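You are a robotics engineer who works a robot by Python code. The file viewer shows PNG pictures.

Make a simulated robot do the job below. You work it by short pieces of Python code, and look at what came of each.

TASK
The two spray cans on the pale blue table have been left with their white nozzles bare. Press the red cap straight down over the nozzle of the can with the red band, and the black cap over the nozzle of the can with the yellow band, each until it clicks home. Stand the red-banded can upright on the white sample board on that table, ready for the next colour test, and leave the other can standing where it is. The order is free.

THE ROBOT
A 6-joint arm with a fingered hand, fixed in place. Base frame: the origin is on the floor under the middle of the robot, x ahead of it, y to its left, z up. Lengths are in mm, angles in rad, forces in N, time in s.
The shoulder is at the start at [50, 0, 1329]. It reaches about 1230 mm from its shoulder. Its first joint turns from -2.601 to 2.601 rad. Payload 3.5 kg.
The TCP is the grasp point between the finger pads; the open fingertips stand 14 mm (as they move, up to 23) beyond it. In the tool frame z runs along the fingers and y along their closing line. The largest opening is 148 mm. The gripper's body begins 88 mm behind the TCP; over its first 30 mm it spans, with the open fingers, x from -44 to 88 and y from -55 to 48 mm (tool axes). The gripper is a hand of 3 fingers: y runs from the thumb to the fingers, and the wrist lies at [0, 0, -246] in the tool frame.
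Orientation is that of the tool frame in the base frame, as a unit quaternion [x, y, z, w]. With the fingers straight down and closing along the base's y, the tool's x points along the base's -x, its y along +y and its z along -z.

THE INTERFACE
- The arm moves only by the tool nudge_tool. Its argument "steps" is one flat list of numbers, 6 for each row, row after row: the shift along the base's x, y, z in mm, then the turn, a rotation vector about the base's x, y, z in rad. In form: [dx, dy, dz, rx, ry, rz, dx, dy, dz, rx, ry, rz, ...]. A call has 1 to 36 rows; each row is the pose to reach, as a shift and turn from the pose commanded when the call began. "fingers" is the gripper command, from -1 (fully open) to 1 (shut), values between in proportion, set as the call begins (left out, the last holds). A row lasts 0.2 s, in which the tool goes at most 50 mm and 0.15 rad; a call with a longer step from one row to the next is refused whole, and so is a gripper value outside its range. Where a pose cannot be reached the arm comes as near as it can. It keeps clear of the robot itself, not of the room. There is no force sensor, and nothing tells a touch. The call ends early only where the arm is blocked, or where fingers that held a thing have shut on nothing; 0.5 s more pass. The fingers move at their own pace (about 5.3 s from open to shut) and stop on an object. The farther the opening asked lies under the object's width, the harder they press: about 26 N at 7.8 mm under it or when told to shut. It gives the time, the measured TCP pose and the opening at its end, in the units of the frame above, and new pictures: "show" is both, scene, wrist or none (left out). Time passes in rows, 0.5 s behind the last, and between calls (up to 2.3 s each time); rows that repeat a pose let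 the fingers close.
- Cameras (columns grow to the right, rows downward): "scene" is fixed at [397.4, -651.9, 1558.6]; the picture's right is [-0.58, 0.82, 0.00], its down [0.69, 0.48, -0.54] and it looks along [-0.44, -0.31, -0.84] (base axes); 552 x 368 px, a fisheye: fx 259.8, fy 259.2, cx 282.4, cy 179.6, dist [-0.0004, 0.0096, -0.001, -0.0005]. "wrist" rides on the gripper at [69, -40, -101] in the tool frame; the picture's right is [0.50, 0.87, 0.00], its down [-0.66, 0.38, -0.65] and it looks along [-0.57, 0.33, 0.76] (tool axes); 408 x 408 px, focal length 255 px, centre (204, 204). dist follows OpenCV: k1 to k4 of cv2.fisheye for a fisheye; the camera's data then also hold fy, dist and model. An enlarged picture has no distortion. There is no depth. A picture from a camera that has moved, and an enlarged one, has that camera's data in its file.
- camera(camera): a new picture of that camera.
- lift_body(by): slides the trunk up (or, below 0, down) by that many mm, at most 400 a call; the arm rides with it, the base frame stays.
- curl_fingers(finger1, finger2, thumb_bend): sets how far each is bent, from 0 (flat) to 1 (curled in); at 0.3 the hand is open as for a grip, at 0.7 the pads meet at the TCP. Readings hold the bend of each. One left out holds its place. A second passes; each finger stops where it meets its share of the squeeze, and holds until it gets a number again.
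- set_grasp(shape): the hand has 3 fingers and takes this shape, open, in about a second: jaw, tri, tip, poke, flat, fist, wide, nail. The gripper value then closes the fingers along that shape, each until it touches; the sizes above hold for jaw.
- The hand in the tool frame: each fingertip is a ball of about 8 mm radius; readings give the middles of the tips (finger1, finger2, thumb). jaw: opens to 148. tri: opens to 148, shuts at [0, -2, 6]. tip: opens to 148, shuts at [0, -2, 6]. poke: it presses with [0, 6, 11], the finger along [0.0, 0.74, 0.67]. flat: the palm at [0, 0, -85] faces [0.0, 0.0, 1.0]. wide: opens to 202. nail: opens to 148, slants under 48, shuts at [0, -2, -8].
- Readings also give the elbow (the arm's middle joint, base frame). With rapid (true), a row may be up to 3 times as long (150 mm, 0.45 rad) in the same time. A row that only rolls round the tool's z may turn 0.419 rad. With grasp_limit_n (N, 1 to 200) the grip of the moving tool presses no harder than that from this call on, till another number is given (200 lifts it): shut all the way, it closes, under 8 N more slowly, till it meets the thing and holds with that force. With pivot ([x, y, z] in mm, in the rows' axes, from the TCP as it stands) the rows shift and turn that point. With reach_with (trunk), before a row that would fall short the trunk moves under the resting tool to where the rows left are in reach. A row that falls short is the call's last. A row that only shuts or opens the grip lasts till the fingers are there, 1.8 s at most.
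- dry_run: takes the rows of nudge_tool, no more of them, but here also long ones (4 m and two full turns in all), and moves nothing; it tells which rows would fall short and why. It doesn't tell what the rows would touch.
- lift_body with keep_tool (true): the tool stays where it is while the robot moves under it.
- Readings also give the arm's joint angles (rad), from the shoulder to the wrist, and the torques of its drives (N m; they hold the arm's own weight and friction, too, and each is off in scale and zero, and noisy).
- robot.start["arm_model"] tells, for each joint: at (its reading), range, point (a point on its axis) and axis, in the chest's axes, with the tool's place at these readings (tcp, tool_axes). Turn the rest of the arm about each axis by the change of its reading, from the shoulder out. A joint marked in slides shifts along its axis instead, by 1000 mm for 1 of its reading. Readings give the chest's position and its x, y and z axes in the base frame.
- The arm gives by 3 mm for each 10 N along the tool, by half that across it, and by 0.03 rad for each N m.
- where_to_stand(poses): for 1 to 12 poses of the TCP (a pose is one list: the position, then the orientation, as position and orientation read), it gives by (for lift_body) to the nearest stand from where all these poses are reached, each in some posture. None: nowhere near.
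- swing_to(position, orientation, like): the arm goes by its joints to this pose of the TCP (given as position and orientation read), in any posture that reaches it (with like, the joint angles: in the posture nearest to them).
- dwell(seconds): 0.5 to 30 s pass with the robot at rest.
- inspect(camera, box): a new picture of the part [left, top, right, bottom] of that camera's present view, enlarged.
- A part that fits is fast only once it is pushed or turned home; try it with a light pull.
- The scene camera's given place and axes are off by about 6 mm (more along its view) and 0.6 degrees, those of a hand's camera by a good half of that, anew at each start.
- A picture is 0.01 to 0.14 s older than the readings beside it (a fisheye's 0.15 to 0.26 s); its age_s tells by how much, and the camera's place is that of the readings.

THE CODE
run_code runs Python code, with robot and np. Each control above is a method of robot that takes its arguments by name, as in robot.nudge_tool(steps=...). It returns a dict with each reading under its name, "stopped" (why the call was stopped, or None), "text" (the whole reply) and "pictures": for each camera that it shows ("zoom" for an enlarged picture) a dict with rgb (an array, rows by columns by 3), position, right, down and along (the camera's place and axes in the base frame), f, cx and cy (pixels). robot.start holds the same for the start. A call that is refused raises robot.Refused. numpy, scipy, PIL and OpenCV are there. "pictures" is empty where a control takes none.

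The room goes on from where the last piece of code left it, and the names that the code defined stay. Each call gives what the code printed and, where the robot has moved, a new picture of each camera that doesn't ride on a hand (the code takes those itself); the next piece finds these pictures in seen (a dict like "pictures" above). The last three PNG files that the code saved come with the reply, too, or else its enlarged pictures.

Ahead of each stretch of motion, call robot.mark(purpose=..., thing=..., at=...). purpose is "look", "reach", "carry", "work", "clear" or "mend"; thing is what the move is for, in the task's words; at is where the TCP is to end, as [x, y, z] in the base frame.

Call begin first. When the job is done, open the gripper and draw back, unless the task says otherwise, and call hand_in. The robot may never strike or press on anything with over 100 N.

Request:
begin()

```text
The code runs in /workdir/runs/start0.
clock: 0.0
position: [-19.7, -566.0, 1081.7]
orientation: [-0.003, 1.0, 0.0, 0.003]
grip_width: 147.8
shape: jaw
bend: [0.3, 0.3, 0.3]
fingertips: [[71.2, 41.1, 5.3], [-71.8, 40.8, 5.5], [-0.6, -81.9, 6.1]]
joint angles: [1.695, 0.0, 0.073, 0.058, 0.003, -1.571, 3.011]
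joint torques: [-0.01, 0.03, 0.04, 0.21, 0.0, 0.03, 0.0]
elbow: [-5.3, -466.3, 1328.9]
trunk travel left (down, up): [-844.0, 126.0]
chest position: [0.6, 0.9, 1328.4]
chest axes: [[1.0, 0.0002, 0.0], [-0.0002, 1.0, 0.0001], [0.0, -0.0001, 1.0]]
at 0 s; pictures: scene
```

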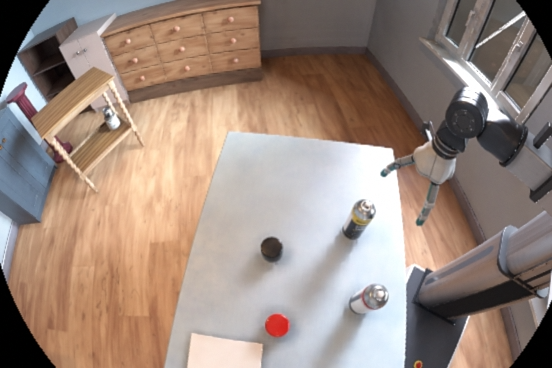

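```python
import json
s=robot.start
print({k:v for k,v in s.items() if k not in('pictures','text')})
for k,p in s['pictures'].items(): print(k,{a:b for a,b in p.items() if a!='rgb'})
from PIL import Image
r=robot.camera(camera='wrist'); w=r['pictures']['wrist']; print({a:b for a,b in w.items() if a!='rgb'})
Image.fromarray(w['rgb']).resize((816,816)).save('w0.png')
r=robot.inspect(camera='scene',box=[170,160,450,368]); z=r['pictures']['zoom']; print({a:b for a,b in z.items() if a!='rgb'}, z['rgb'].shape)
Image.fromarray(z['rgb']).save('z0.png')
Image.fromarray(s['pictures']['scene']['rgb']).resize((1656,1104),Image.LANCZOS).save('s0.png')
```

```text
{'stopped': None, 'clock': 0.0, 'position': [-19.7, -566.0, 1081.7], 'orientation': [-0.003, 1.0, 0.0, 0.003], 'grip_width': 147.8, 'shape': 'jaw', 'bend': [0.3, 0.3, 0.3], 'fingertips': [[71.2, 41.1, 5.3], [-71.8, 40.8, 5.5], [-0.6, -81.9, 6.1]], 'joint angles': [1.695, 0.0, 0.073, 0.058, 0.003, -1.571, 3.011], 'joint torques': [-0.01, 0.03, 0.04, 0.21, 0.0, 0.03, 0.0], 'elbow': [-5.3, -466.3, 1328.9], 'trunk travel left (down, up)': [-844.0, 126.0], 'chest position': [0.6, 0.9, 1328.4], 'chest axes': [[1.0, 0.0002, 0.0], [-0.0002, 1.0, 0.0001], [0.0, -0.0001, 1.0]], 'arm_model': {'at': [1.69419, 0.0, 0.0733, 0.05725, 0.00332, -1.5708, 3.00999], 'range': [[-2.56563, 2.56563], [0.0, 0.0], [0.0, 0.27925], [0.0, 0.27925], [-2.86234, 2.86234], [-2.00713, 2.00713], [-3.00197, 3.00197]], 'point': [[50.0, 0.1, -109.9], [50.0, 0.1, 0.1], [1.7, -390.2, 0.1], [-7.8, -466.9, 0.1], [-7.8, -466.9, 0.1], [-20.1, -566.1, 0.1], [-19.9, -566.2, -64.9]], 'axis': [[0.0, -0.0001, -1.0], [0.0, 0.0, 0.0], [-0.123, -0.9924, 0.0001], [-0.123, -0.9924, 0.0001], [-0.123, -0.9924, 0.0001], [-0.9924, 0.123, -0.0032], [0.0032, -0.0004, -1.0]], 'slides':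 [False, False, True, True, False, False, False], 'tcp': [-19.4, -566.2, -245.6], 'tool_axes': [[-1.0, -0.0083, -0.0032], [-0.0083, 1.0, -0.0005], [0.0032, -0.0004, -1.0]]}}
scene {'position': array([ 397.4, -651.9, 1558.6]), 'right': array([-0.5758,  0.8176,  0.    ]), 'down': array([ 0.6859,  0.4831, -0.5442]), 'along': array([-0.4449, -0.3134, -0.839 ]), 'f': 259.8, 'cx': 282.4, 'cy': 179.6, 'fy': 259.2, 'dist': array([-0.0004,  0.0096, -0.001 , -0.0005]), 'model': 'fisheye', 'age_s': 0.234}
wrist {'position': array([ -87.7, -605.3, 1183.6]), 'right': array([-0.5075,  0.8617, -0.0028]), 'down': array([0.6499, 0.385 , 0.6553]), 'along': array([ 0.5658,  0.3308, -0.7553]), 'f': 255.0, 'cx': 204.0, 'cy': 204.0, 'age_s': 0.11}
{'position': array([ -87.7, -605.3, 1183.6]), 'right': array([-0.5075,  0.8617, -0.0028]), 'down': array([0.6499, 0.385 , 0.6553]), 'along': array([ 0.5658,  0.3308, -0.7553]), 'f': 255.0, 'cx': 204.0, 'cy': 204.0, 'age_s': 0.11}
{'position': array([ 397.4, -651.9, 1558.6]), 'right': array([-0.5758,  0.8176,  0.    ]), 'down': array([ 0.6859,  0.4831, -0.5442]), 'along': array([-0.4449, -0.3134, -0.839 ]), 'f': 360.3, 'cx': 206.4, 'cy': 97.1, 'age_s': 0.234} (552, 552, 3)
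at 0 s; pictures: w0.png, z0.png, s0.png
```

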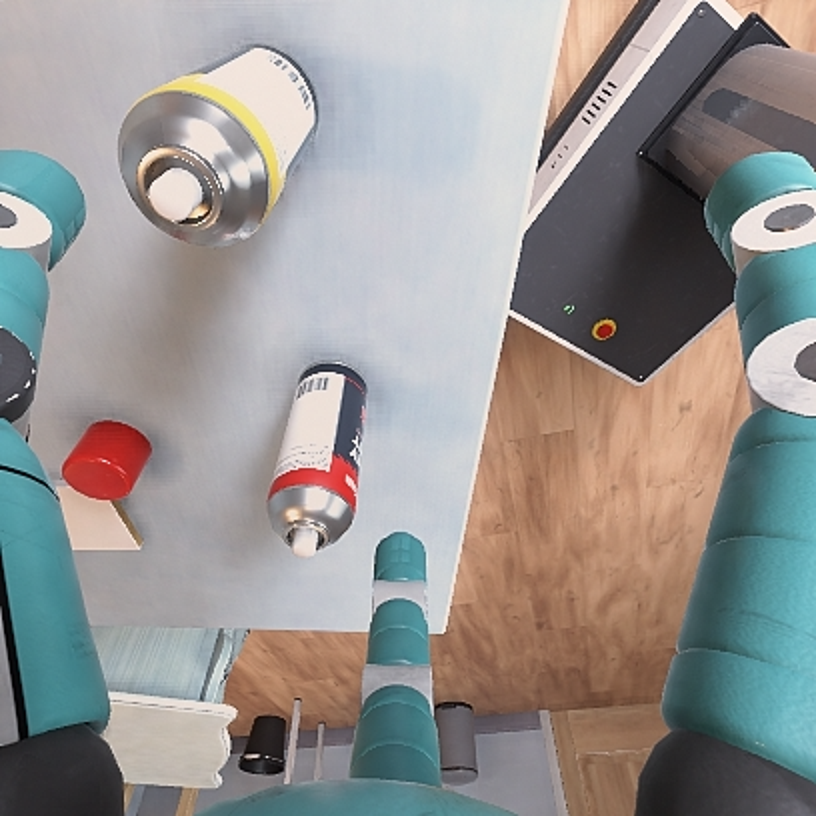

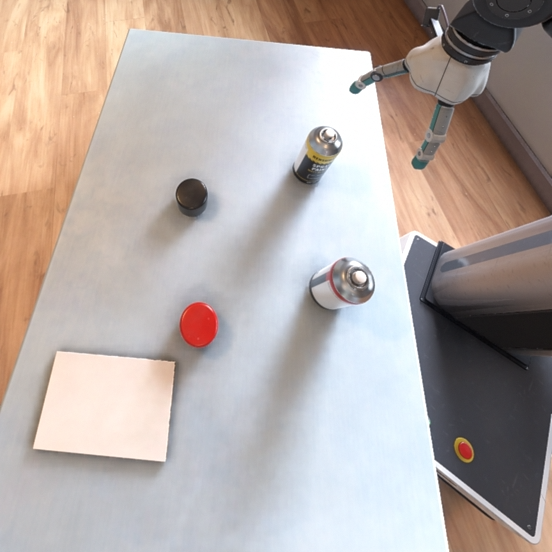

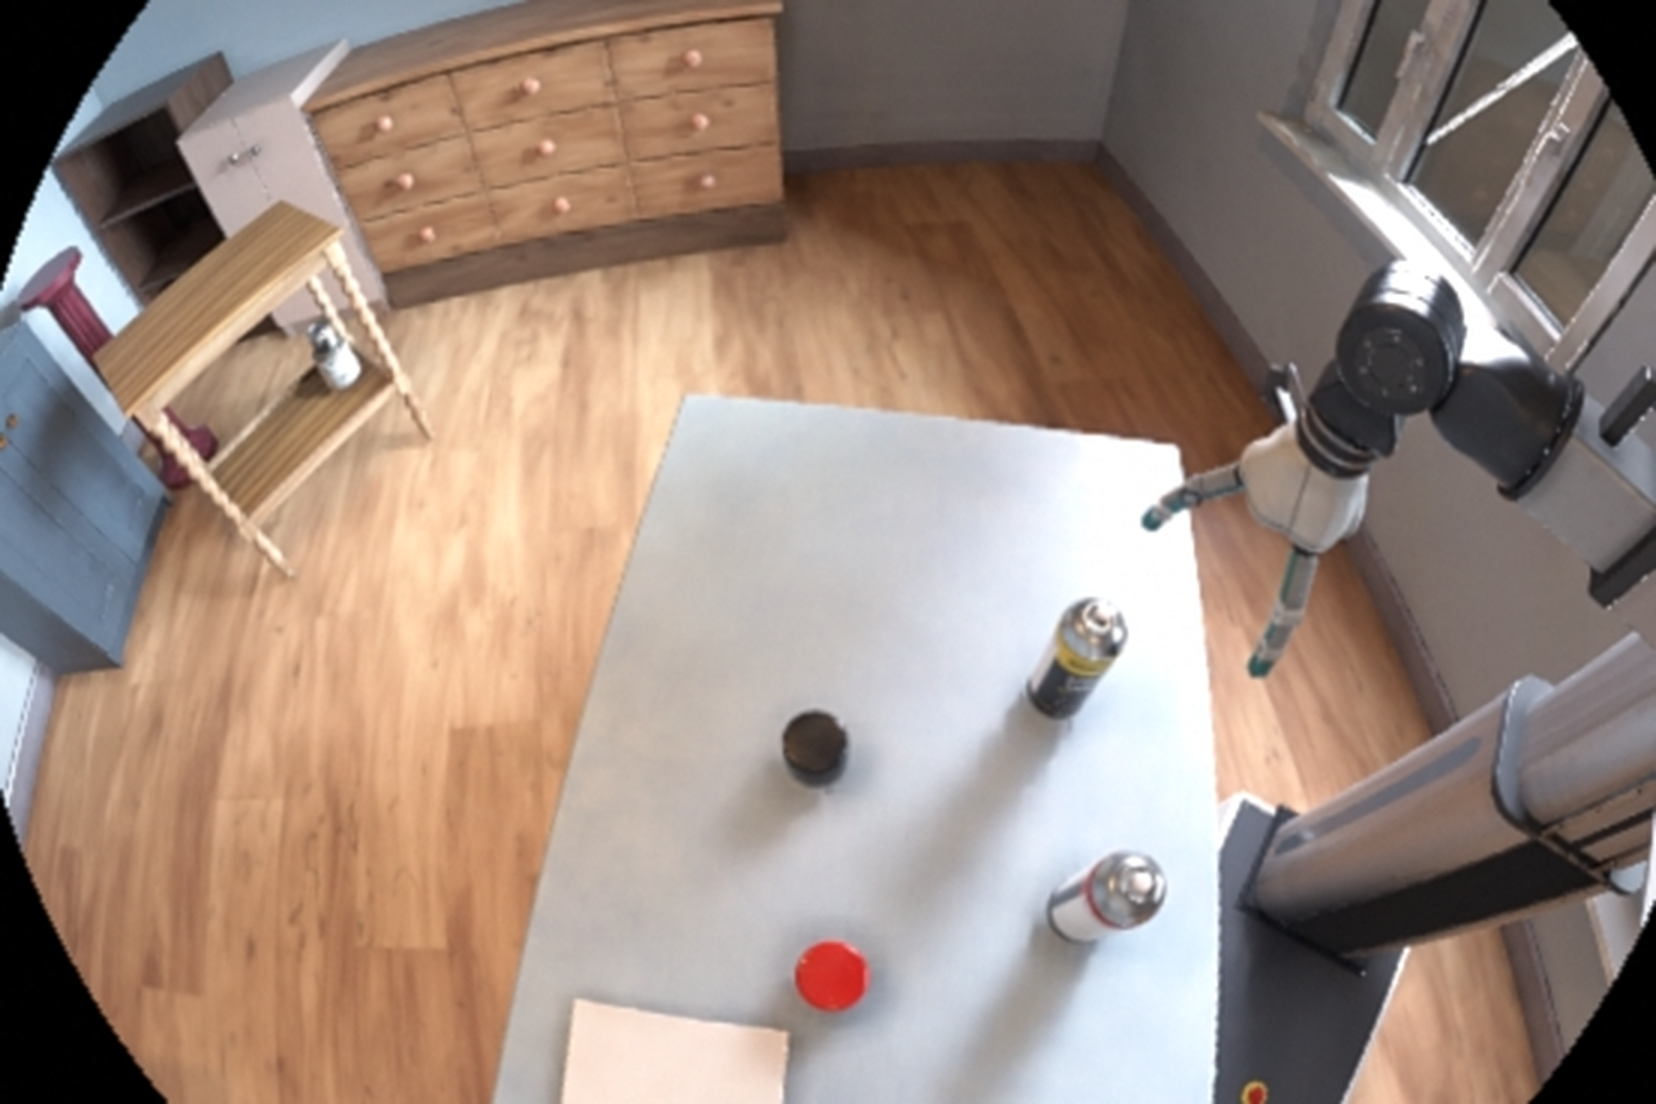

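```python
from PIL import Image, ImageDraw
import cv2
from scipy.spatial.transform import Rotation as R
from scipy.optimize import least_squares
def meta(p): return {a:b for a,b in p.items() if a!='rgb'}
def zoom(cam,box,name=None):
    z=robot.inspect(camera=cam,box=[int(b) for b in box])['pictures']['zoom']
    if name: Image.fromarray(z['rgb']).save(name)
    return z
def axes(p):
    M=np.array([p['right'],p['down'],p['along']],float); U,_,V=np.linalg.svd(M); return U@V
def ray(p,u,v):
    if p.get('model')=='fisheye':
        K=np.array([[p['f'],0,p['cx']],[0,p['fy'],p['cy']],[0,0,1.]])
        x,y=cv2.fisheye.undistortPoints(np.array([[[u,v]]],float),K,np.array(p['dist'],float))[0,0]
    else: x=(u-p['cx'])/p['f']; y=(v-p['cy'])/p.get('fy',p['f'])
    d=axes(p).T@np.array([x,y,1.]); return np.array(p['position'],float),d/np.linalg.norm(d)
def proj(p,X):
    c=(np.atleast_2d(X)-p['position'])@axes(p).T
    if p.get('model')=='fisheye':
        K=np.array([[p['f'],0,p['cx']],[0,p['fy'],p['cy']],[0,0,1.]])
        return cv2.fisheye.distortPoints((c[:,:2]/c[:,2:])[None],K,np.array(p['dist'],float))[0]
    return np.c_[p['cx']+p['f']*c[:,0]/c[:,2],p['cy']+p.get('fy',p['f'])*c[:,1]/c[:,2]]
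def atz(p,u,v,z):
    o,d=ray(p,u,v); return o+d*(z-o[2])/d[2]
def tri(*obs):
    A=np.zeros((3,3));b=np.zeros(3);rs=[ray(*o) for o in obs]
    for o,d in rs:
        M=np.eye(3)-np.outer(d,d);A+=M;b+=M@o
    X=np.linalg.solve(A,b); return X,[np.linalg.norm(np.cross(X-o,d)) for o,d in rs]
def mosaic(ps,name,size=700):
    ims=[Image.fromarray(p['rgb'] if isinstance(p,dict) else p) for p in ps]
    if size: ims=[i.resize((size,size),Image.LANCZOS) for i in ims]
    W=Image.new('RGB',(sum(i.width for i in ims),max(i.height for i in ims)));x=0
    for i in ims: W.paste(i,(x,0));x+=i.width
    W.save(name)
W0=w; Z0=z; S0=s['pictures']['scene']
sY=zoom('scene',[329,190,389,250]); sR=zoom('scene',[338,268,398,328]); sK=zoom('scene',[242,220,302,280]); sC=zoom('scene',[247,295,307,355])
wY=zoom('wrist',[45,10,170,135]); wR=zoom('wrist',[105,175,215,285]); wC=zoom('wrist',[18,195,98,275])
for p in (sY,sR,sK,sC,wY,wR,wC): print(p['rgb'].shape,p['f'],p['cx'],p['cy'],p['along'])
mosaic([sY,sR],'a.png',828);mosaic([sK,sC],'b.png',828);mosaic([wY,wR,wC],'c.png',612)
```

```text
(552, 552, 3) 2059.2 -370.7 -70.7 [-0.4449 -0.3134 -0.839 ]
(552, 552, 3) 1637.7 -353.4 -590.4 [-0.4449 -0.3134 -0.839 ]
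(552, 552, 3) 2059.2 364.2 -309.9 [-0.4449 -0.3134 -0.839 ]
(552, 552, 3) 1672.2 317.3 -797.9 [-0.4449 -0.3134 -0.839 ]
(408, 408, 3) 832.3 519.0 633.2 [ 0.5658  0.3308 -0.7553]
(408, 408, 3) 945.8 367.2 107.6 [ 0.5658  0.3308 -0.7553]
(408, 408, 3) 1300.5 948.6 45.9 [ 0.5658  0.3308 -0.7553]
at 0 s; pictures: a.png, b.png, c.png
```

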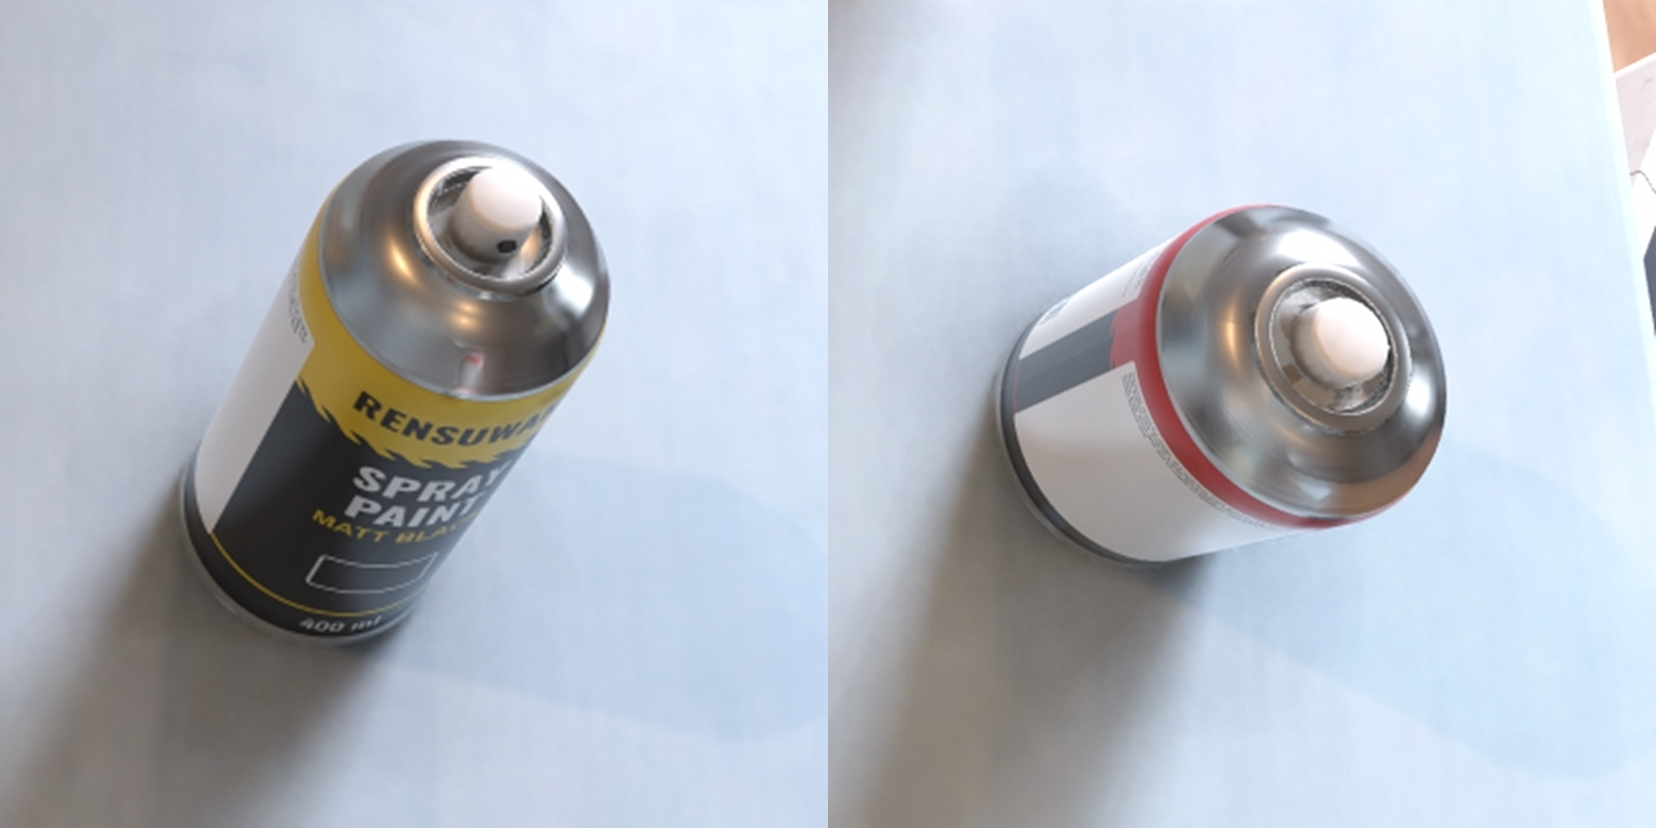

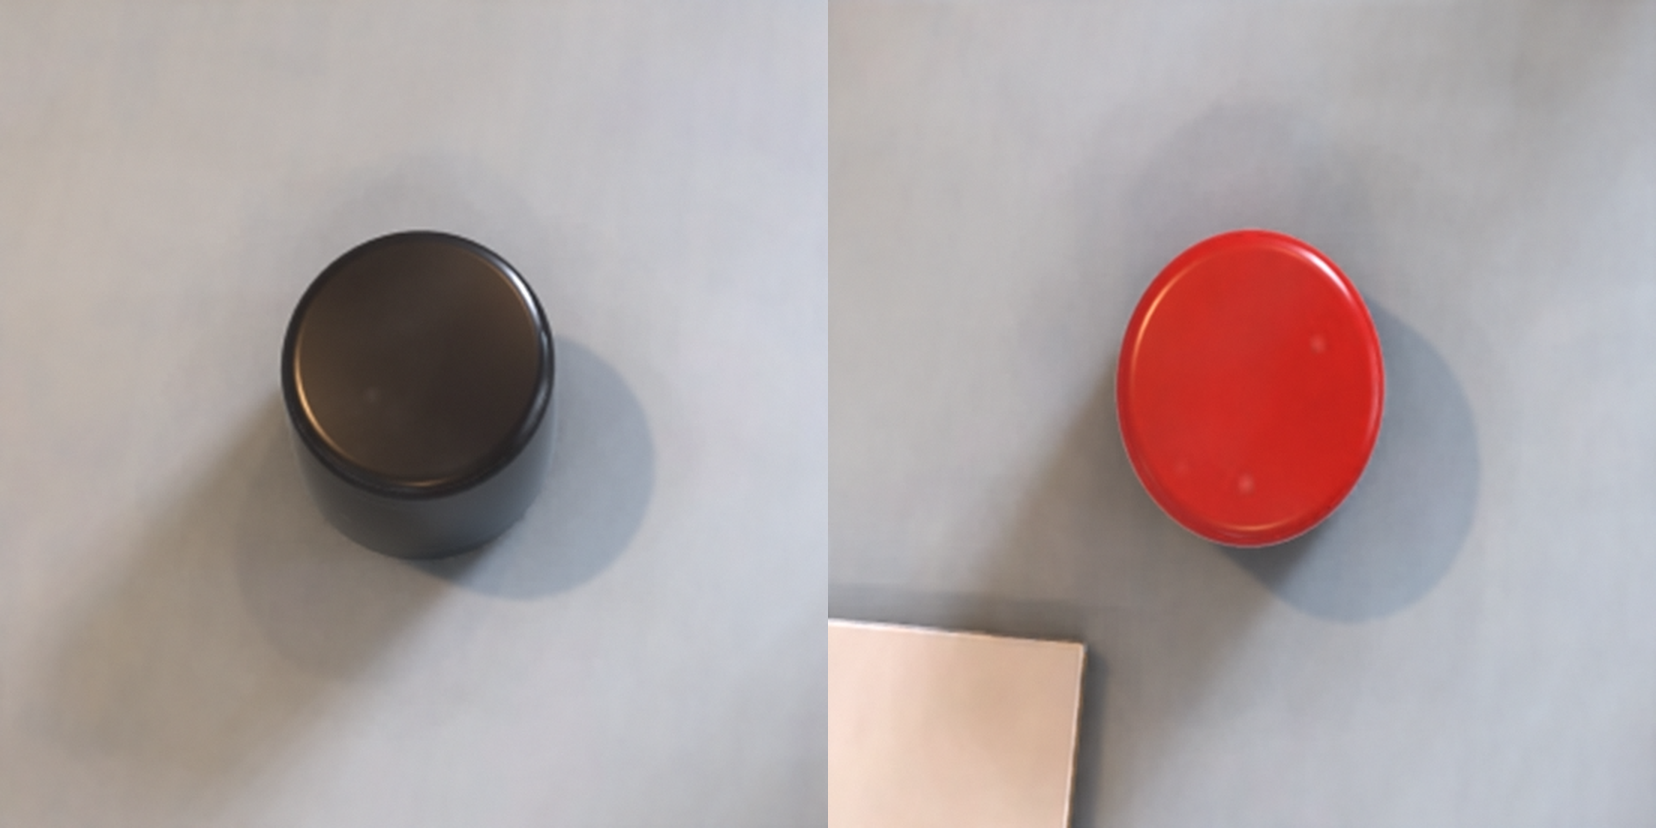

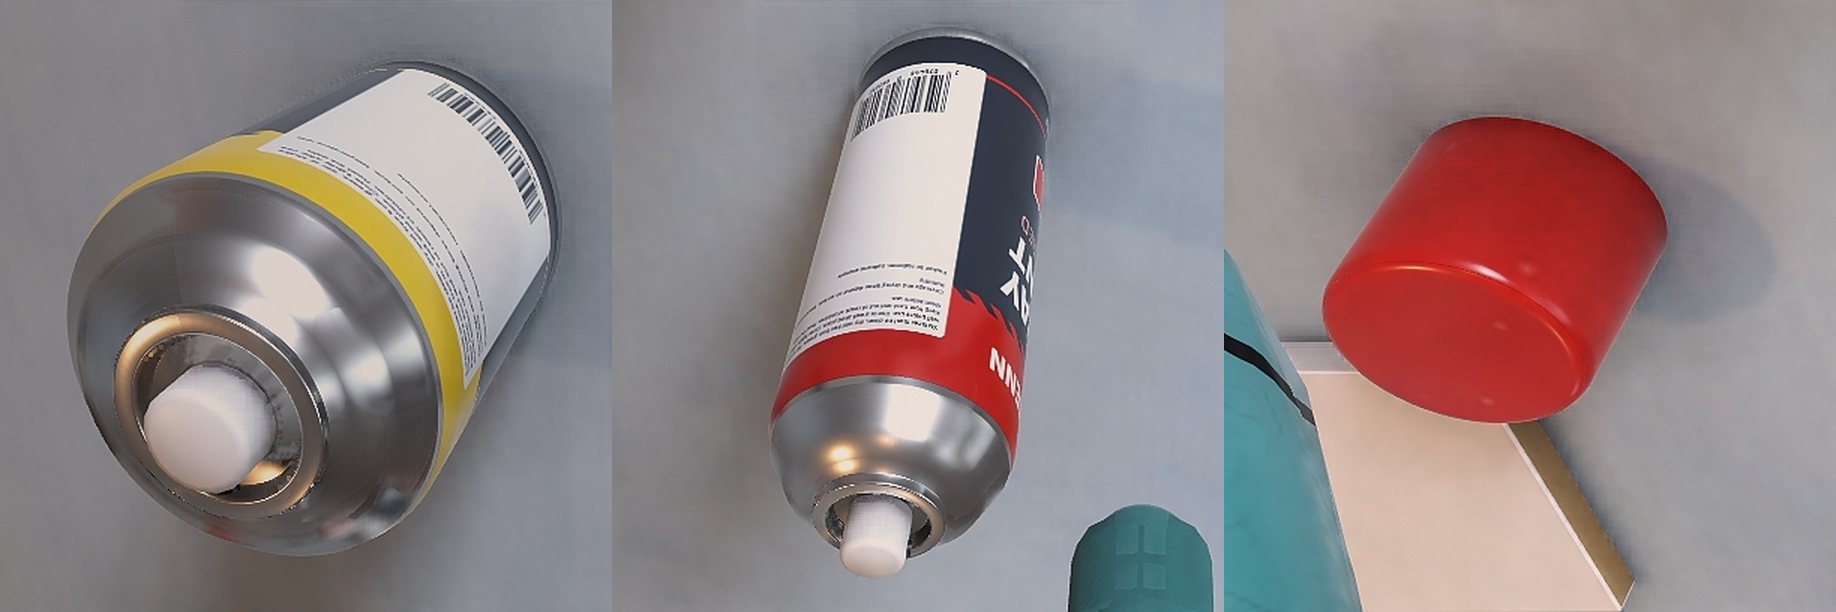

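```python
np.set_printoptions(precision=2,suppress=True,linewidth=160)
print('Ynoz',tri((sY,505/1.5,198/1.5),(wY,195/1.5,440/1.5)))
print('Rnoz',tri((sR,(1350-828)/1.5,336/1.5),(wR,(873-612)/1.5,556/1.5)))
print('Rcap',tri((sC,(1251-828)/1.5,388/1.5),(wC,(1455-1224)/1.5,348/1.5)))
print('Yring',tri((sY,491/1.5,223/1.5),(wY,218/1.5,414/1.5)))
print('boardcorner',tri((Z0,165,461),(wC,(1620-1224)/1.5,609/1.5)))
# hand features in the scene
def pose(r): return np.array(r['position'],float),R.from_quat(r['orientation'])
P,Q=pose(s)
tips=P+Q.apply(np.array(s['fingertips']));print(tips,proj(Z0,tips),proj(W0,tips)*2)
sH=zoom('scene',[370,140,460,230],'h.png');print(proj(sH,tips))
sB=zoom('scene',[180,320,280,368],'bd.png');print(meta(sB))
```

```text
Ynoz (array([  21.51, -646.77,  977.35]), [np.float64(4.797555732663528), np.float64(4.7975557326630796)])
Rnoz (array([ 215.15, -509.8 ,  980.13]), [np.float64(2.2628042459053335), np.float64(2.2628042459052073)])
Rcap (array([ 397.22, -671.32,  853.64]), [np.float64(4.318345737689321), np.float64(4.318345737689558)])
Yring (array([  21.3 , -646.77,  965.83]), [np.float64(5.0857948051926085), np.float64(5.085794805192847)])
boardcorner (array([ 565.33, -612.25,  814.93]), [np.float64(3.521658883778129), np.float64(3.521658883778228)])
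[[ -91.11 -525.33 1075.97]
 [  51.89 -524.77 1076.63]
 [ -18.57 -647.89 1075.61]] [[444.37  90.12]
 [416.99 157.38]
 [354.92  84.53]] [[749.92 205.73]
 [404.85 549.21]
 [ 66.   205.88]]
[[360.01 223.38]
 [271.71 440.29]
 [ 71.56 205.37]]
{'position': array([ 397.4, -651.9, 1558.6]), 'right': array([-0.58,  0.82,  0.  ]), 'down': array([ 0.69,  0.48, -0.54]), 'along': array([-0.44, -0.31, -0.84]), 'f': 1094.5, 'cx': 563.3, 'cy': -572.6, 'age_s': 0.234}
at 0 s; pictures: h.png, bd.png
```

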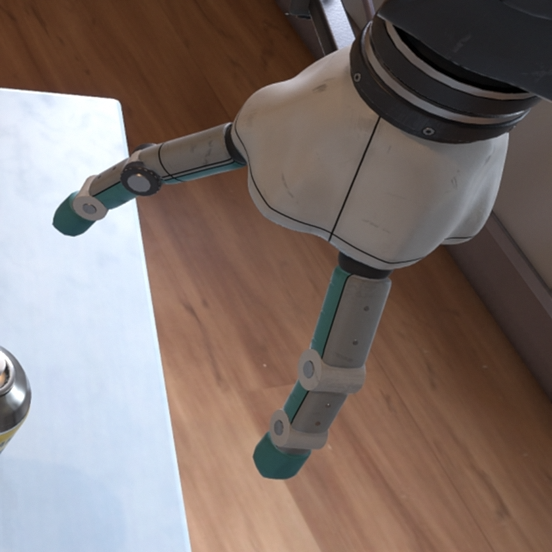

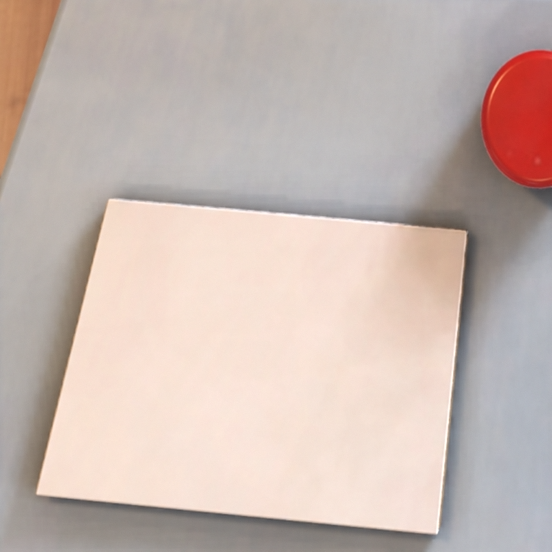

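```python
for zt in (845,853,860):
    a=atz(sK,281/1.5,365/1.5,zt-3);b=atz(sK,555/1.5,365/1.5,zt-3);c=atz(sK,417.5/1.5,362/1.5,zt)
    a2=atz(sC,(1117-828)/1.5,390/1.5,zt-3);b2=atz(sC,(1385-828)/1.5,386/1.5,zt-3)
    print(zt,c,np.linalg.norm(a-b),np.linalg.norm(a2-b2))
cs=np.array([atz(sB,u,v,812) for u,v in[(109,199),(467,231),(438,534),(37,494)]]);print(cs,cs.mean(0))
r=robot.dry_run(steps=[250,-220,-100,0,0,1.0, 250,-220,-245,0,0,1.0]);print(r['text'])
r=robot.dry_run(steps=[580,-170,0,0,0,1.0,580,-170,-130,0,0,1.0]);print(r['text'])
```

```text
845 [ 225.43 -809.99  845.  ] 64.52509699213154 64.72784645274905
853 [ 227.36 -808.22  853.  ] 63.804749830622946 64.005235830893
860 [ 229.05 -806.67  860.  ] 63.17444606430294 63.37295153676901
[[ 566.96 -842.52  812.  ]
 [ 463.33 -670.35  812.  ]
 [ 566.43 -608.12  812.  ]
 [ 670.25 -780.43  812.  ]] [ 566.74 -725.36  812.  ]
would fall short: row 1, 2 (row 1: joint 6 at its end (1 is at the shoulder); short by 343.0 mm and 0.977 rad; no clear posture reaches the last pose from here; with reach_with the robot looks for a place from which the rows are in reach)
fingertips at the last pose, as now bent (base frame): [[158.0, -824.0, 832.0], [234.0, -704.0, 833.0], [300.0, -830.0, 832.0]]
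would fall short: row 2 (row 2: the arm can't take that pose from this posture; short by 128.0 mm and 0.0 rad; no clear posture reaches the last pose from here; with reach_with the robot looks for a place from which the rows are in reach)
fingertips at the last pose, as now bent (base frame): [[488.0, -774.0, 947.0], [564.0, -654.0, 948.0], [630.0, -780.0, 947.0]]
at 0 s; pictures: scene
```

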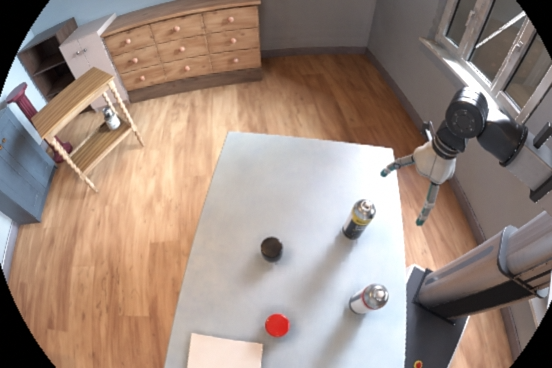

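```python
for st in ([0,0,-5,0,0,0],[0,0,-20,0,0,0],[0,0,-40,0,0,0],[0,0,-80,0,0,0],[0,0,30,0,0,0],[250,-220,0,0,0,1.0],[250,-220,0,0,0,1.0,250,-220,-10,0,0,1.0,250,-220,-20,0,0,1.0,250,-220,-40,0,0,1.0]):
    r=robot.dry_run(steps=st);print(st,r['text'],'\n')
print({k:v for k,v in r.items() if k!='text'})
q=(R.from_rotvec([0,0,1.0])*R.from_quat([0,1,0,0])).as_quat()
for ps in ([[227,-808,840]],[[227,-808,840],[227,-808,870]],[[227,-808,840],[227,-808,1000]]):
    print(robot.where_to_stand(poses=[list(p)+list(q) for p in ps])['text'])
```

```text
[0, 0, -5, 0, 0, 0] would fall short: row 1 (row 1: joint 6 at its end (1 is at the shoulder); short by 5.0 mm and 0.0 rad; no clear posture reaches the last pose from here; with reach_with the robot looks for a place from which the rows are in reach)
fingertips at the last pose, as now bent (base frame): [[-91.0, -526.0, 1072.0], [51.0, -525.0, 1073.0], [-19.0, -648.0, 1072.0]] 

[0, 0, -20, 0, 0, 0] would fall short: row 1 (row 1: joint 6 at its end (1 is at the shoulder); short by 20.0 mm and 0.0 rad; no clear posture reaches the last pose from here; with reach_with the robot looks for a place from which the rows are in reach)
fingertips at the last pose, as now bent (base frame): [[-91.0, -526.0, 1057.0], [51.0, -525.0, 1058.0], [-19.0, -648.0, 1057.0]] 

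[0, 0, -40, 0, 0, 0] would fall short: row 1 (row 1: joint 6 at its end (1 is at the shoulder); short by 39.0 mm and 0.0 rad; no clear posture reaches the last pose from here; with reach_with the robot looks for a place from which the rows are in reach)
fingertips at the last pose, as now bent (base frame): [[-91.0, -526.0, 1037.0], [51.0, -525.0, 1038.0], [-19.0, -648.0, 1037.0]] 

[0, 0, -80, 0, 0, 0] would fall short: row 1 (row 1: joint 6 at its end (1 is at the shoulder); short by 79.0 mm and 0.0 rad; no clear posture reaches the last pose from here; with reach_with the robot looks for a place from which the rows are in reach)
fingertips at the last pose, as now bent (base frame): [[-91.0, -526.0, 997.0], [51.0, -525.0, 998.0], [-19.0, -648.0, 997.0]] 

[0, 0, 30, 0, 0, 0] would fall short: row 1 (row 1: joint 6 at its end (1 is at the shoulder); short by 30.0 mm and 0.0 rad; no clear posture reaches the last pose from here; with reach_with the robot looks for a place from which the rows are in reach)
fingertips at the last pose, as now bent (base frame): [[-91.0, -526.0, 1107.0], [51.0, -525.0, 1108.0], [-19.0, -648.0, 1107.0]] 

[250, -220, 0, 0, 0, 1.0] every row is in reach
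fingertips at the last pose, as now bent (base frame): [[158.0, -824.0, 1077.0], [234.0, -704.0, 1078.0], [300.0, -830.0, 1077.0]] 

[250, -220, 0, 0, 0, 1.0, 250, -220, -10, 0, 0, 1.0, 250, -220, -20, 0, 0, 1.0, 250, -220, -40, 0, 0, 1.0] would fall short: row 2, 3, 4 (row 2: the arm can't take that pose from this posture; short by 11.0 mm and 0.0 rad; no clear posture reaches the last pose from here; with reach_with the robot looks for a place from which the rows are in reach)
fingertips at the last pose, as now bent (base frame): [[158.0, -824.0, 1037.0], [234.0, -704.0, 1038.0], [300.0, -830.0, 1037.0]] 

{'stopped': None, 'would fall short': "row 2, 3, 4 (row 2: the arm can't take that pose from this posture; short by 11.0 mm and 0.0 rad; no clear posture reaches the last pose from here; with reach_with the robot looks for a place from which the rows are in reach)", 'fingertips at the last pose, as now bent (base frame)': [[158.0, -824.0, 1037.0], [234.0, -704.0, 1038.0], [300.0, -830.0, 1037.0]], 'pictures': {}}
by: None
by: None
by: None
at 0 s; pictures: scene
```

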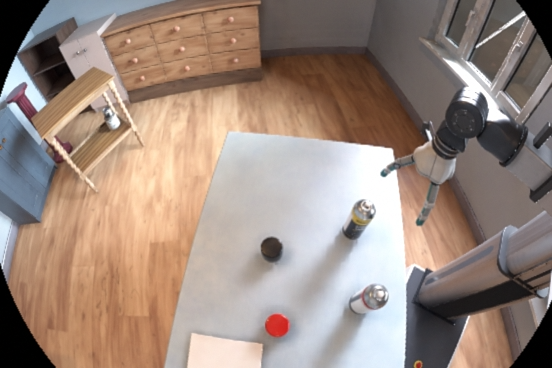

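```python
def prof(n):
    t=np.arange(1,n+1)/n; return 0.5-0.5*np.cos(np.pi*t)
def rows(d,rv=(0,0,0),n=None,v=45):
    d=np.array(d,float);rv=np.array(rv,float)
    if n is None: n=int(max(2,np.ceil(np.linalg.norm(d)*1.571/v),np.ceil(np.linalg.norm(rv)*1.571/0.14)))
    return [float(x) for a in prof(n) for x in np.r_[d*a,rv*a]]
LOG=[]
def rep(r):
    LOG.append({k:v for k,v in r.items() if k!='pictures'})
    print({k:r.get(k) for k in('stopped','clock','position','orientation','grip_width','bend','fingertips','joint angles','joint torques','chest position','trunk travel left (down, up)')})
    return r
Q0=R.from_matrix(np.array(s['arm_model']['tool_axes']).T)
QT=R.from_rotvec([0,0,0.9])*R.from_quat([0,1,0,0])
P0=np.array([-19.5,-566.1,1082.5])
robot.mark(purpose='reach',thing='black cap',at=[228,-803,845])
r=rep(robot.nudge_tool(steps=rows([228-P0[0],-803-P0[1],0],(QT*Q0.inv()).as_rotvec()),fingers=-0.4,show='wrist'))
r1=r;W1=r['pictures']['wrist'];print(meta(W1))
mosaic([W1],'w1.png',816)
```

```text
{'stopped': None, 'clock': 2.9, 'position': [227.6, -802.3, 1083.1], 'orientation': [-0.436, 0.9, 0.003, -0.001], 'grip_width': 99.6, 'bend': [0.42, 0.42, 0.44], 'fingertips': [[51.6, 29.9, 6.2], [-50.1, 29.4, 5.9], [-0.3, -60.1, 6.2]], 'joint angles': [1.353, 0.0, 0.199, 0.185, -0.002, -1.574, 2.457], 'joint torques': [-0.38, 0.03, 0.14, 0.24, 0.04, 0.04, -0.03], 'chest position': [0.6, 0.8, 1328.3], 'trunk travel left (down, up)': [-844.0, 126.0]}
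{'position': array([ 216.9, -882. , 1182.9]), 'right': array([-0.99,  0.14,  0.  ]), 'down': array([0.11, 0.75, 0.66]), 'along': array([ 0.09,  0.65, -0.75]), 'f': 255.0, 'cx': 204.0, 'cy': 204.0, 'age_s': 0.132}
at 3 s; pictures: scene, w1.png
```

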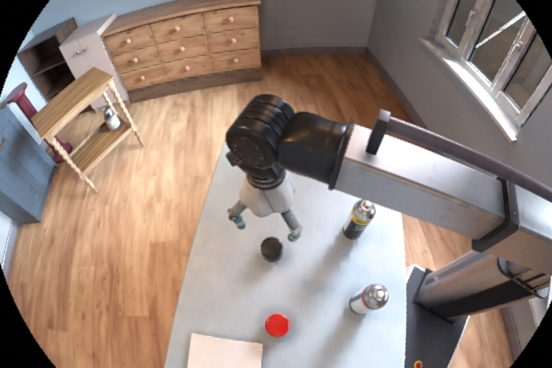

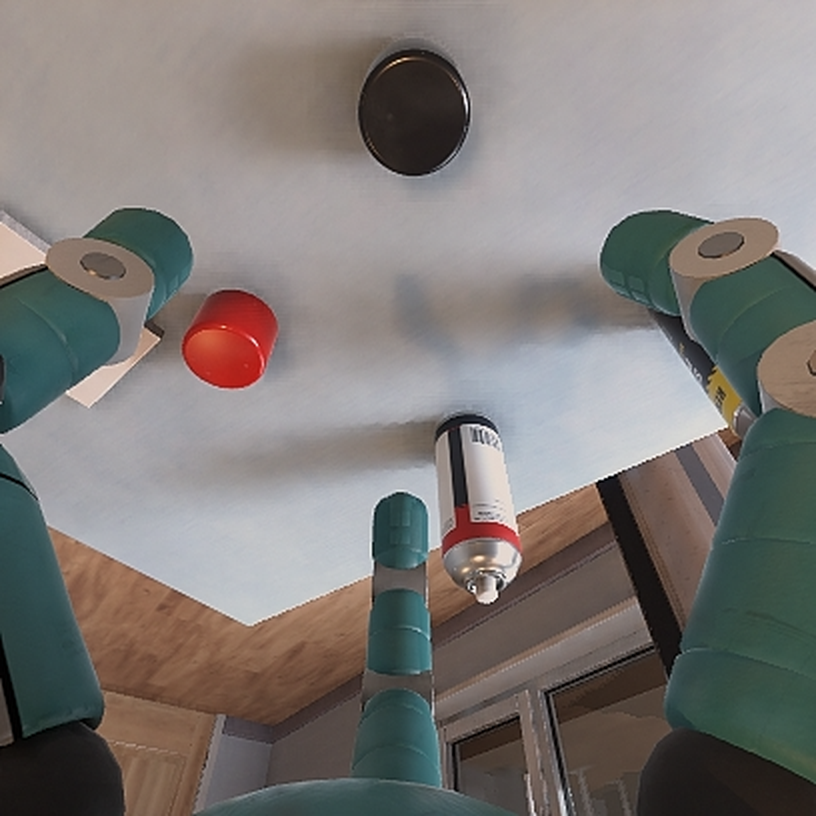

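```python
w1K=zoom('wrist',[167,16,247,96]); w1C=zoom('wrist',[78,132,152,206]); w1R=zoom('wrist',[185,198,295,308]); w1B=zoom('wrist',[15,145,95,225])
for p in (w1K,w1C,w1R): print(meta(p))
mosaic([w1K,w1C],'a.png',816);mosaic([w1R,w1B],'b.png',816)
s1H=zoom('scene',[215,165,315,265]);mosaic([s1H],'c.png',1104)
P,Q=pose(r1);print(proj(s1H,P+Q.apply(np.array(r1['fingertips'])))*2)
```

```text
{'position': array([ 216.9, -882. , 1182.9]), 'right': array([-0.99,  0.14,  0.  ]), 'down': array([0.11, 0.75, 0.66]), 'along': array([ 0.09,  0.65, -0.75]), 'f': 1300.5, 'cx': 188.7, 'cy': 958.8, 'age_s': 0.132}
{'position': array([ 216.9, -882. , 1182.9]), 'right': array([-0.99,  0.14,  0.  ]), 'down': array([0.11, 0.75, 0.66]), 'along': array([ 0.09,  0.65, -0.75]), 'f': 1405.9, 'cx': 694.7, 'cy': 397.0, 'age_s': 0.132}
{'position': array([ 216.9, -882. , 1182.9]), 'right': array([-0.99,  0.14,  0.  ]), 'down': array([0.11, 0.75, 0.66]), 'along': array([ 0.09,  0.65, -0.75]), 'f': 945.8, 'cx': 70.5, 'cy': 22.3, 'age_s': 0.132}
[[693.01 273.45]
 [840.03 724.38]
 [314.61 615.07]]
at 3 s; pictures: a.png, b.png, c.png
```

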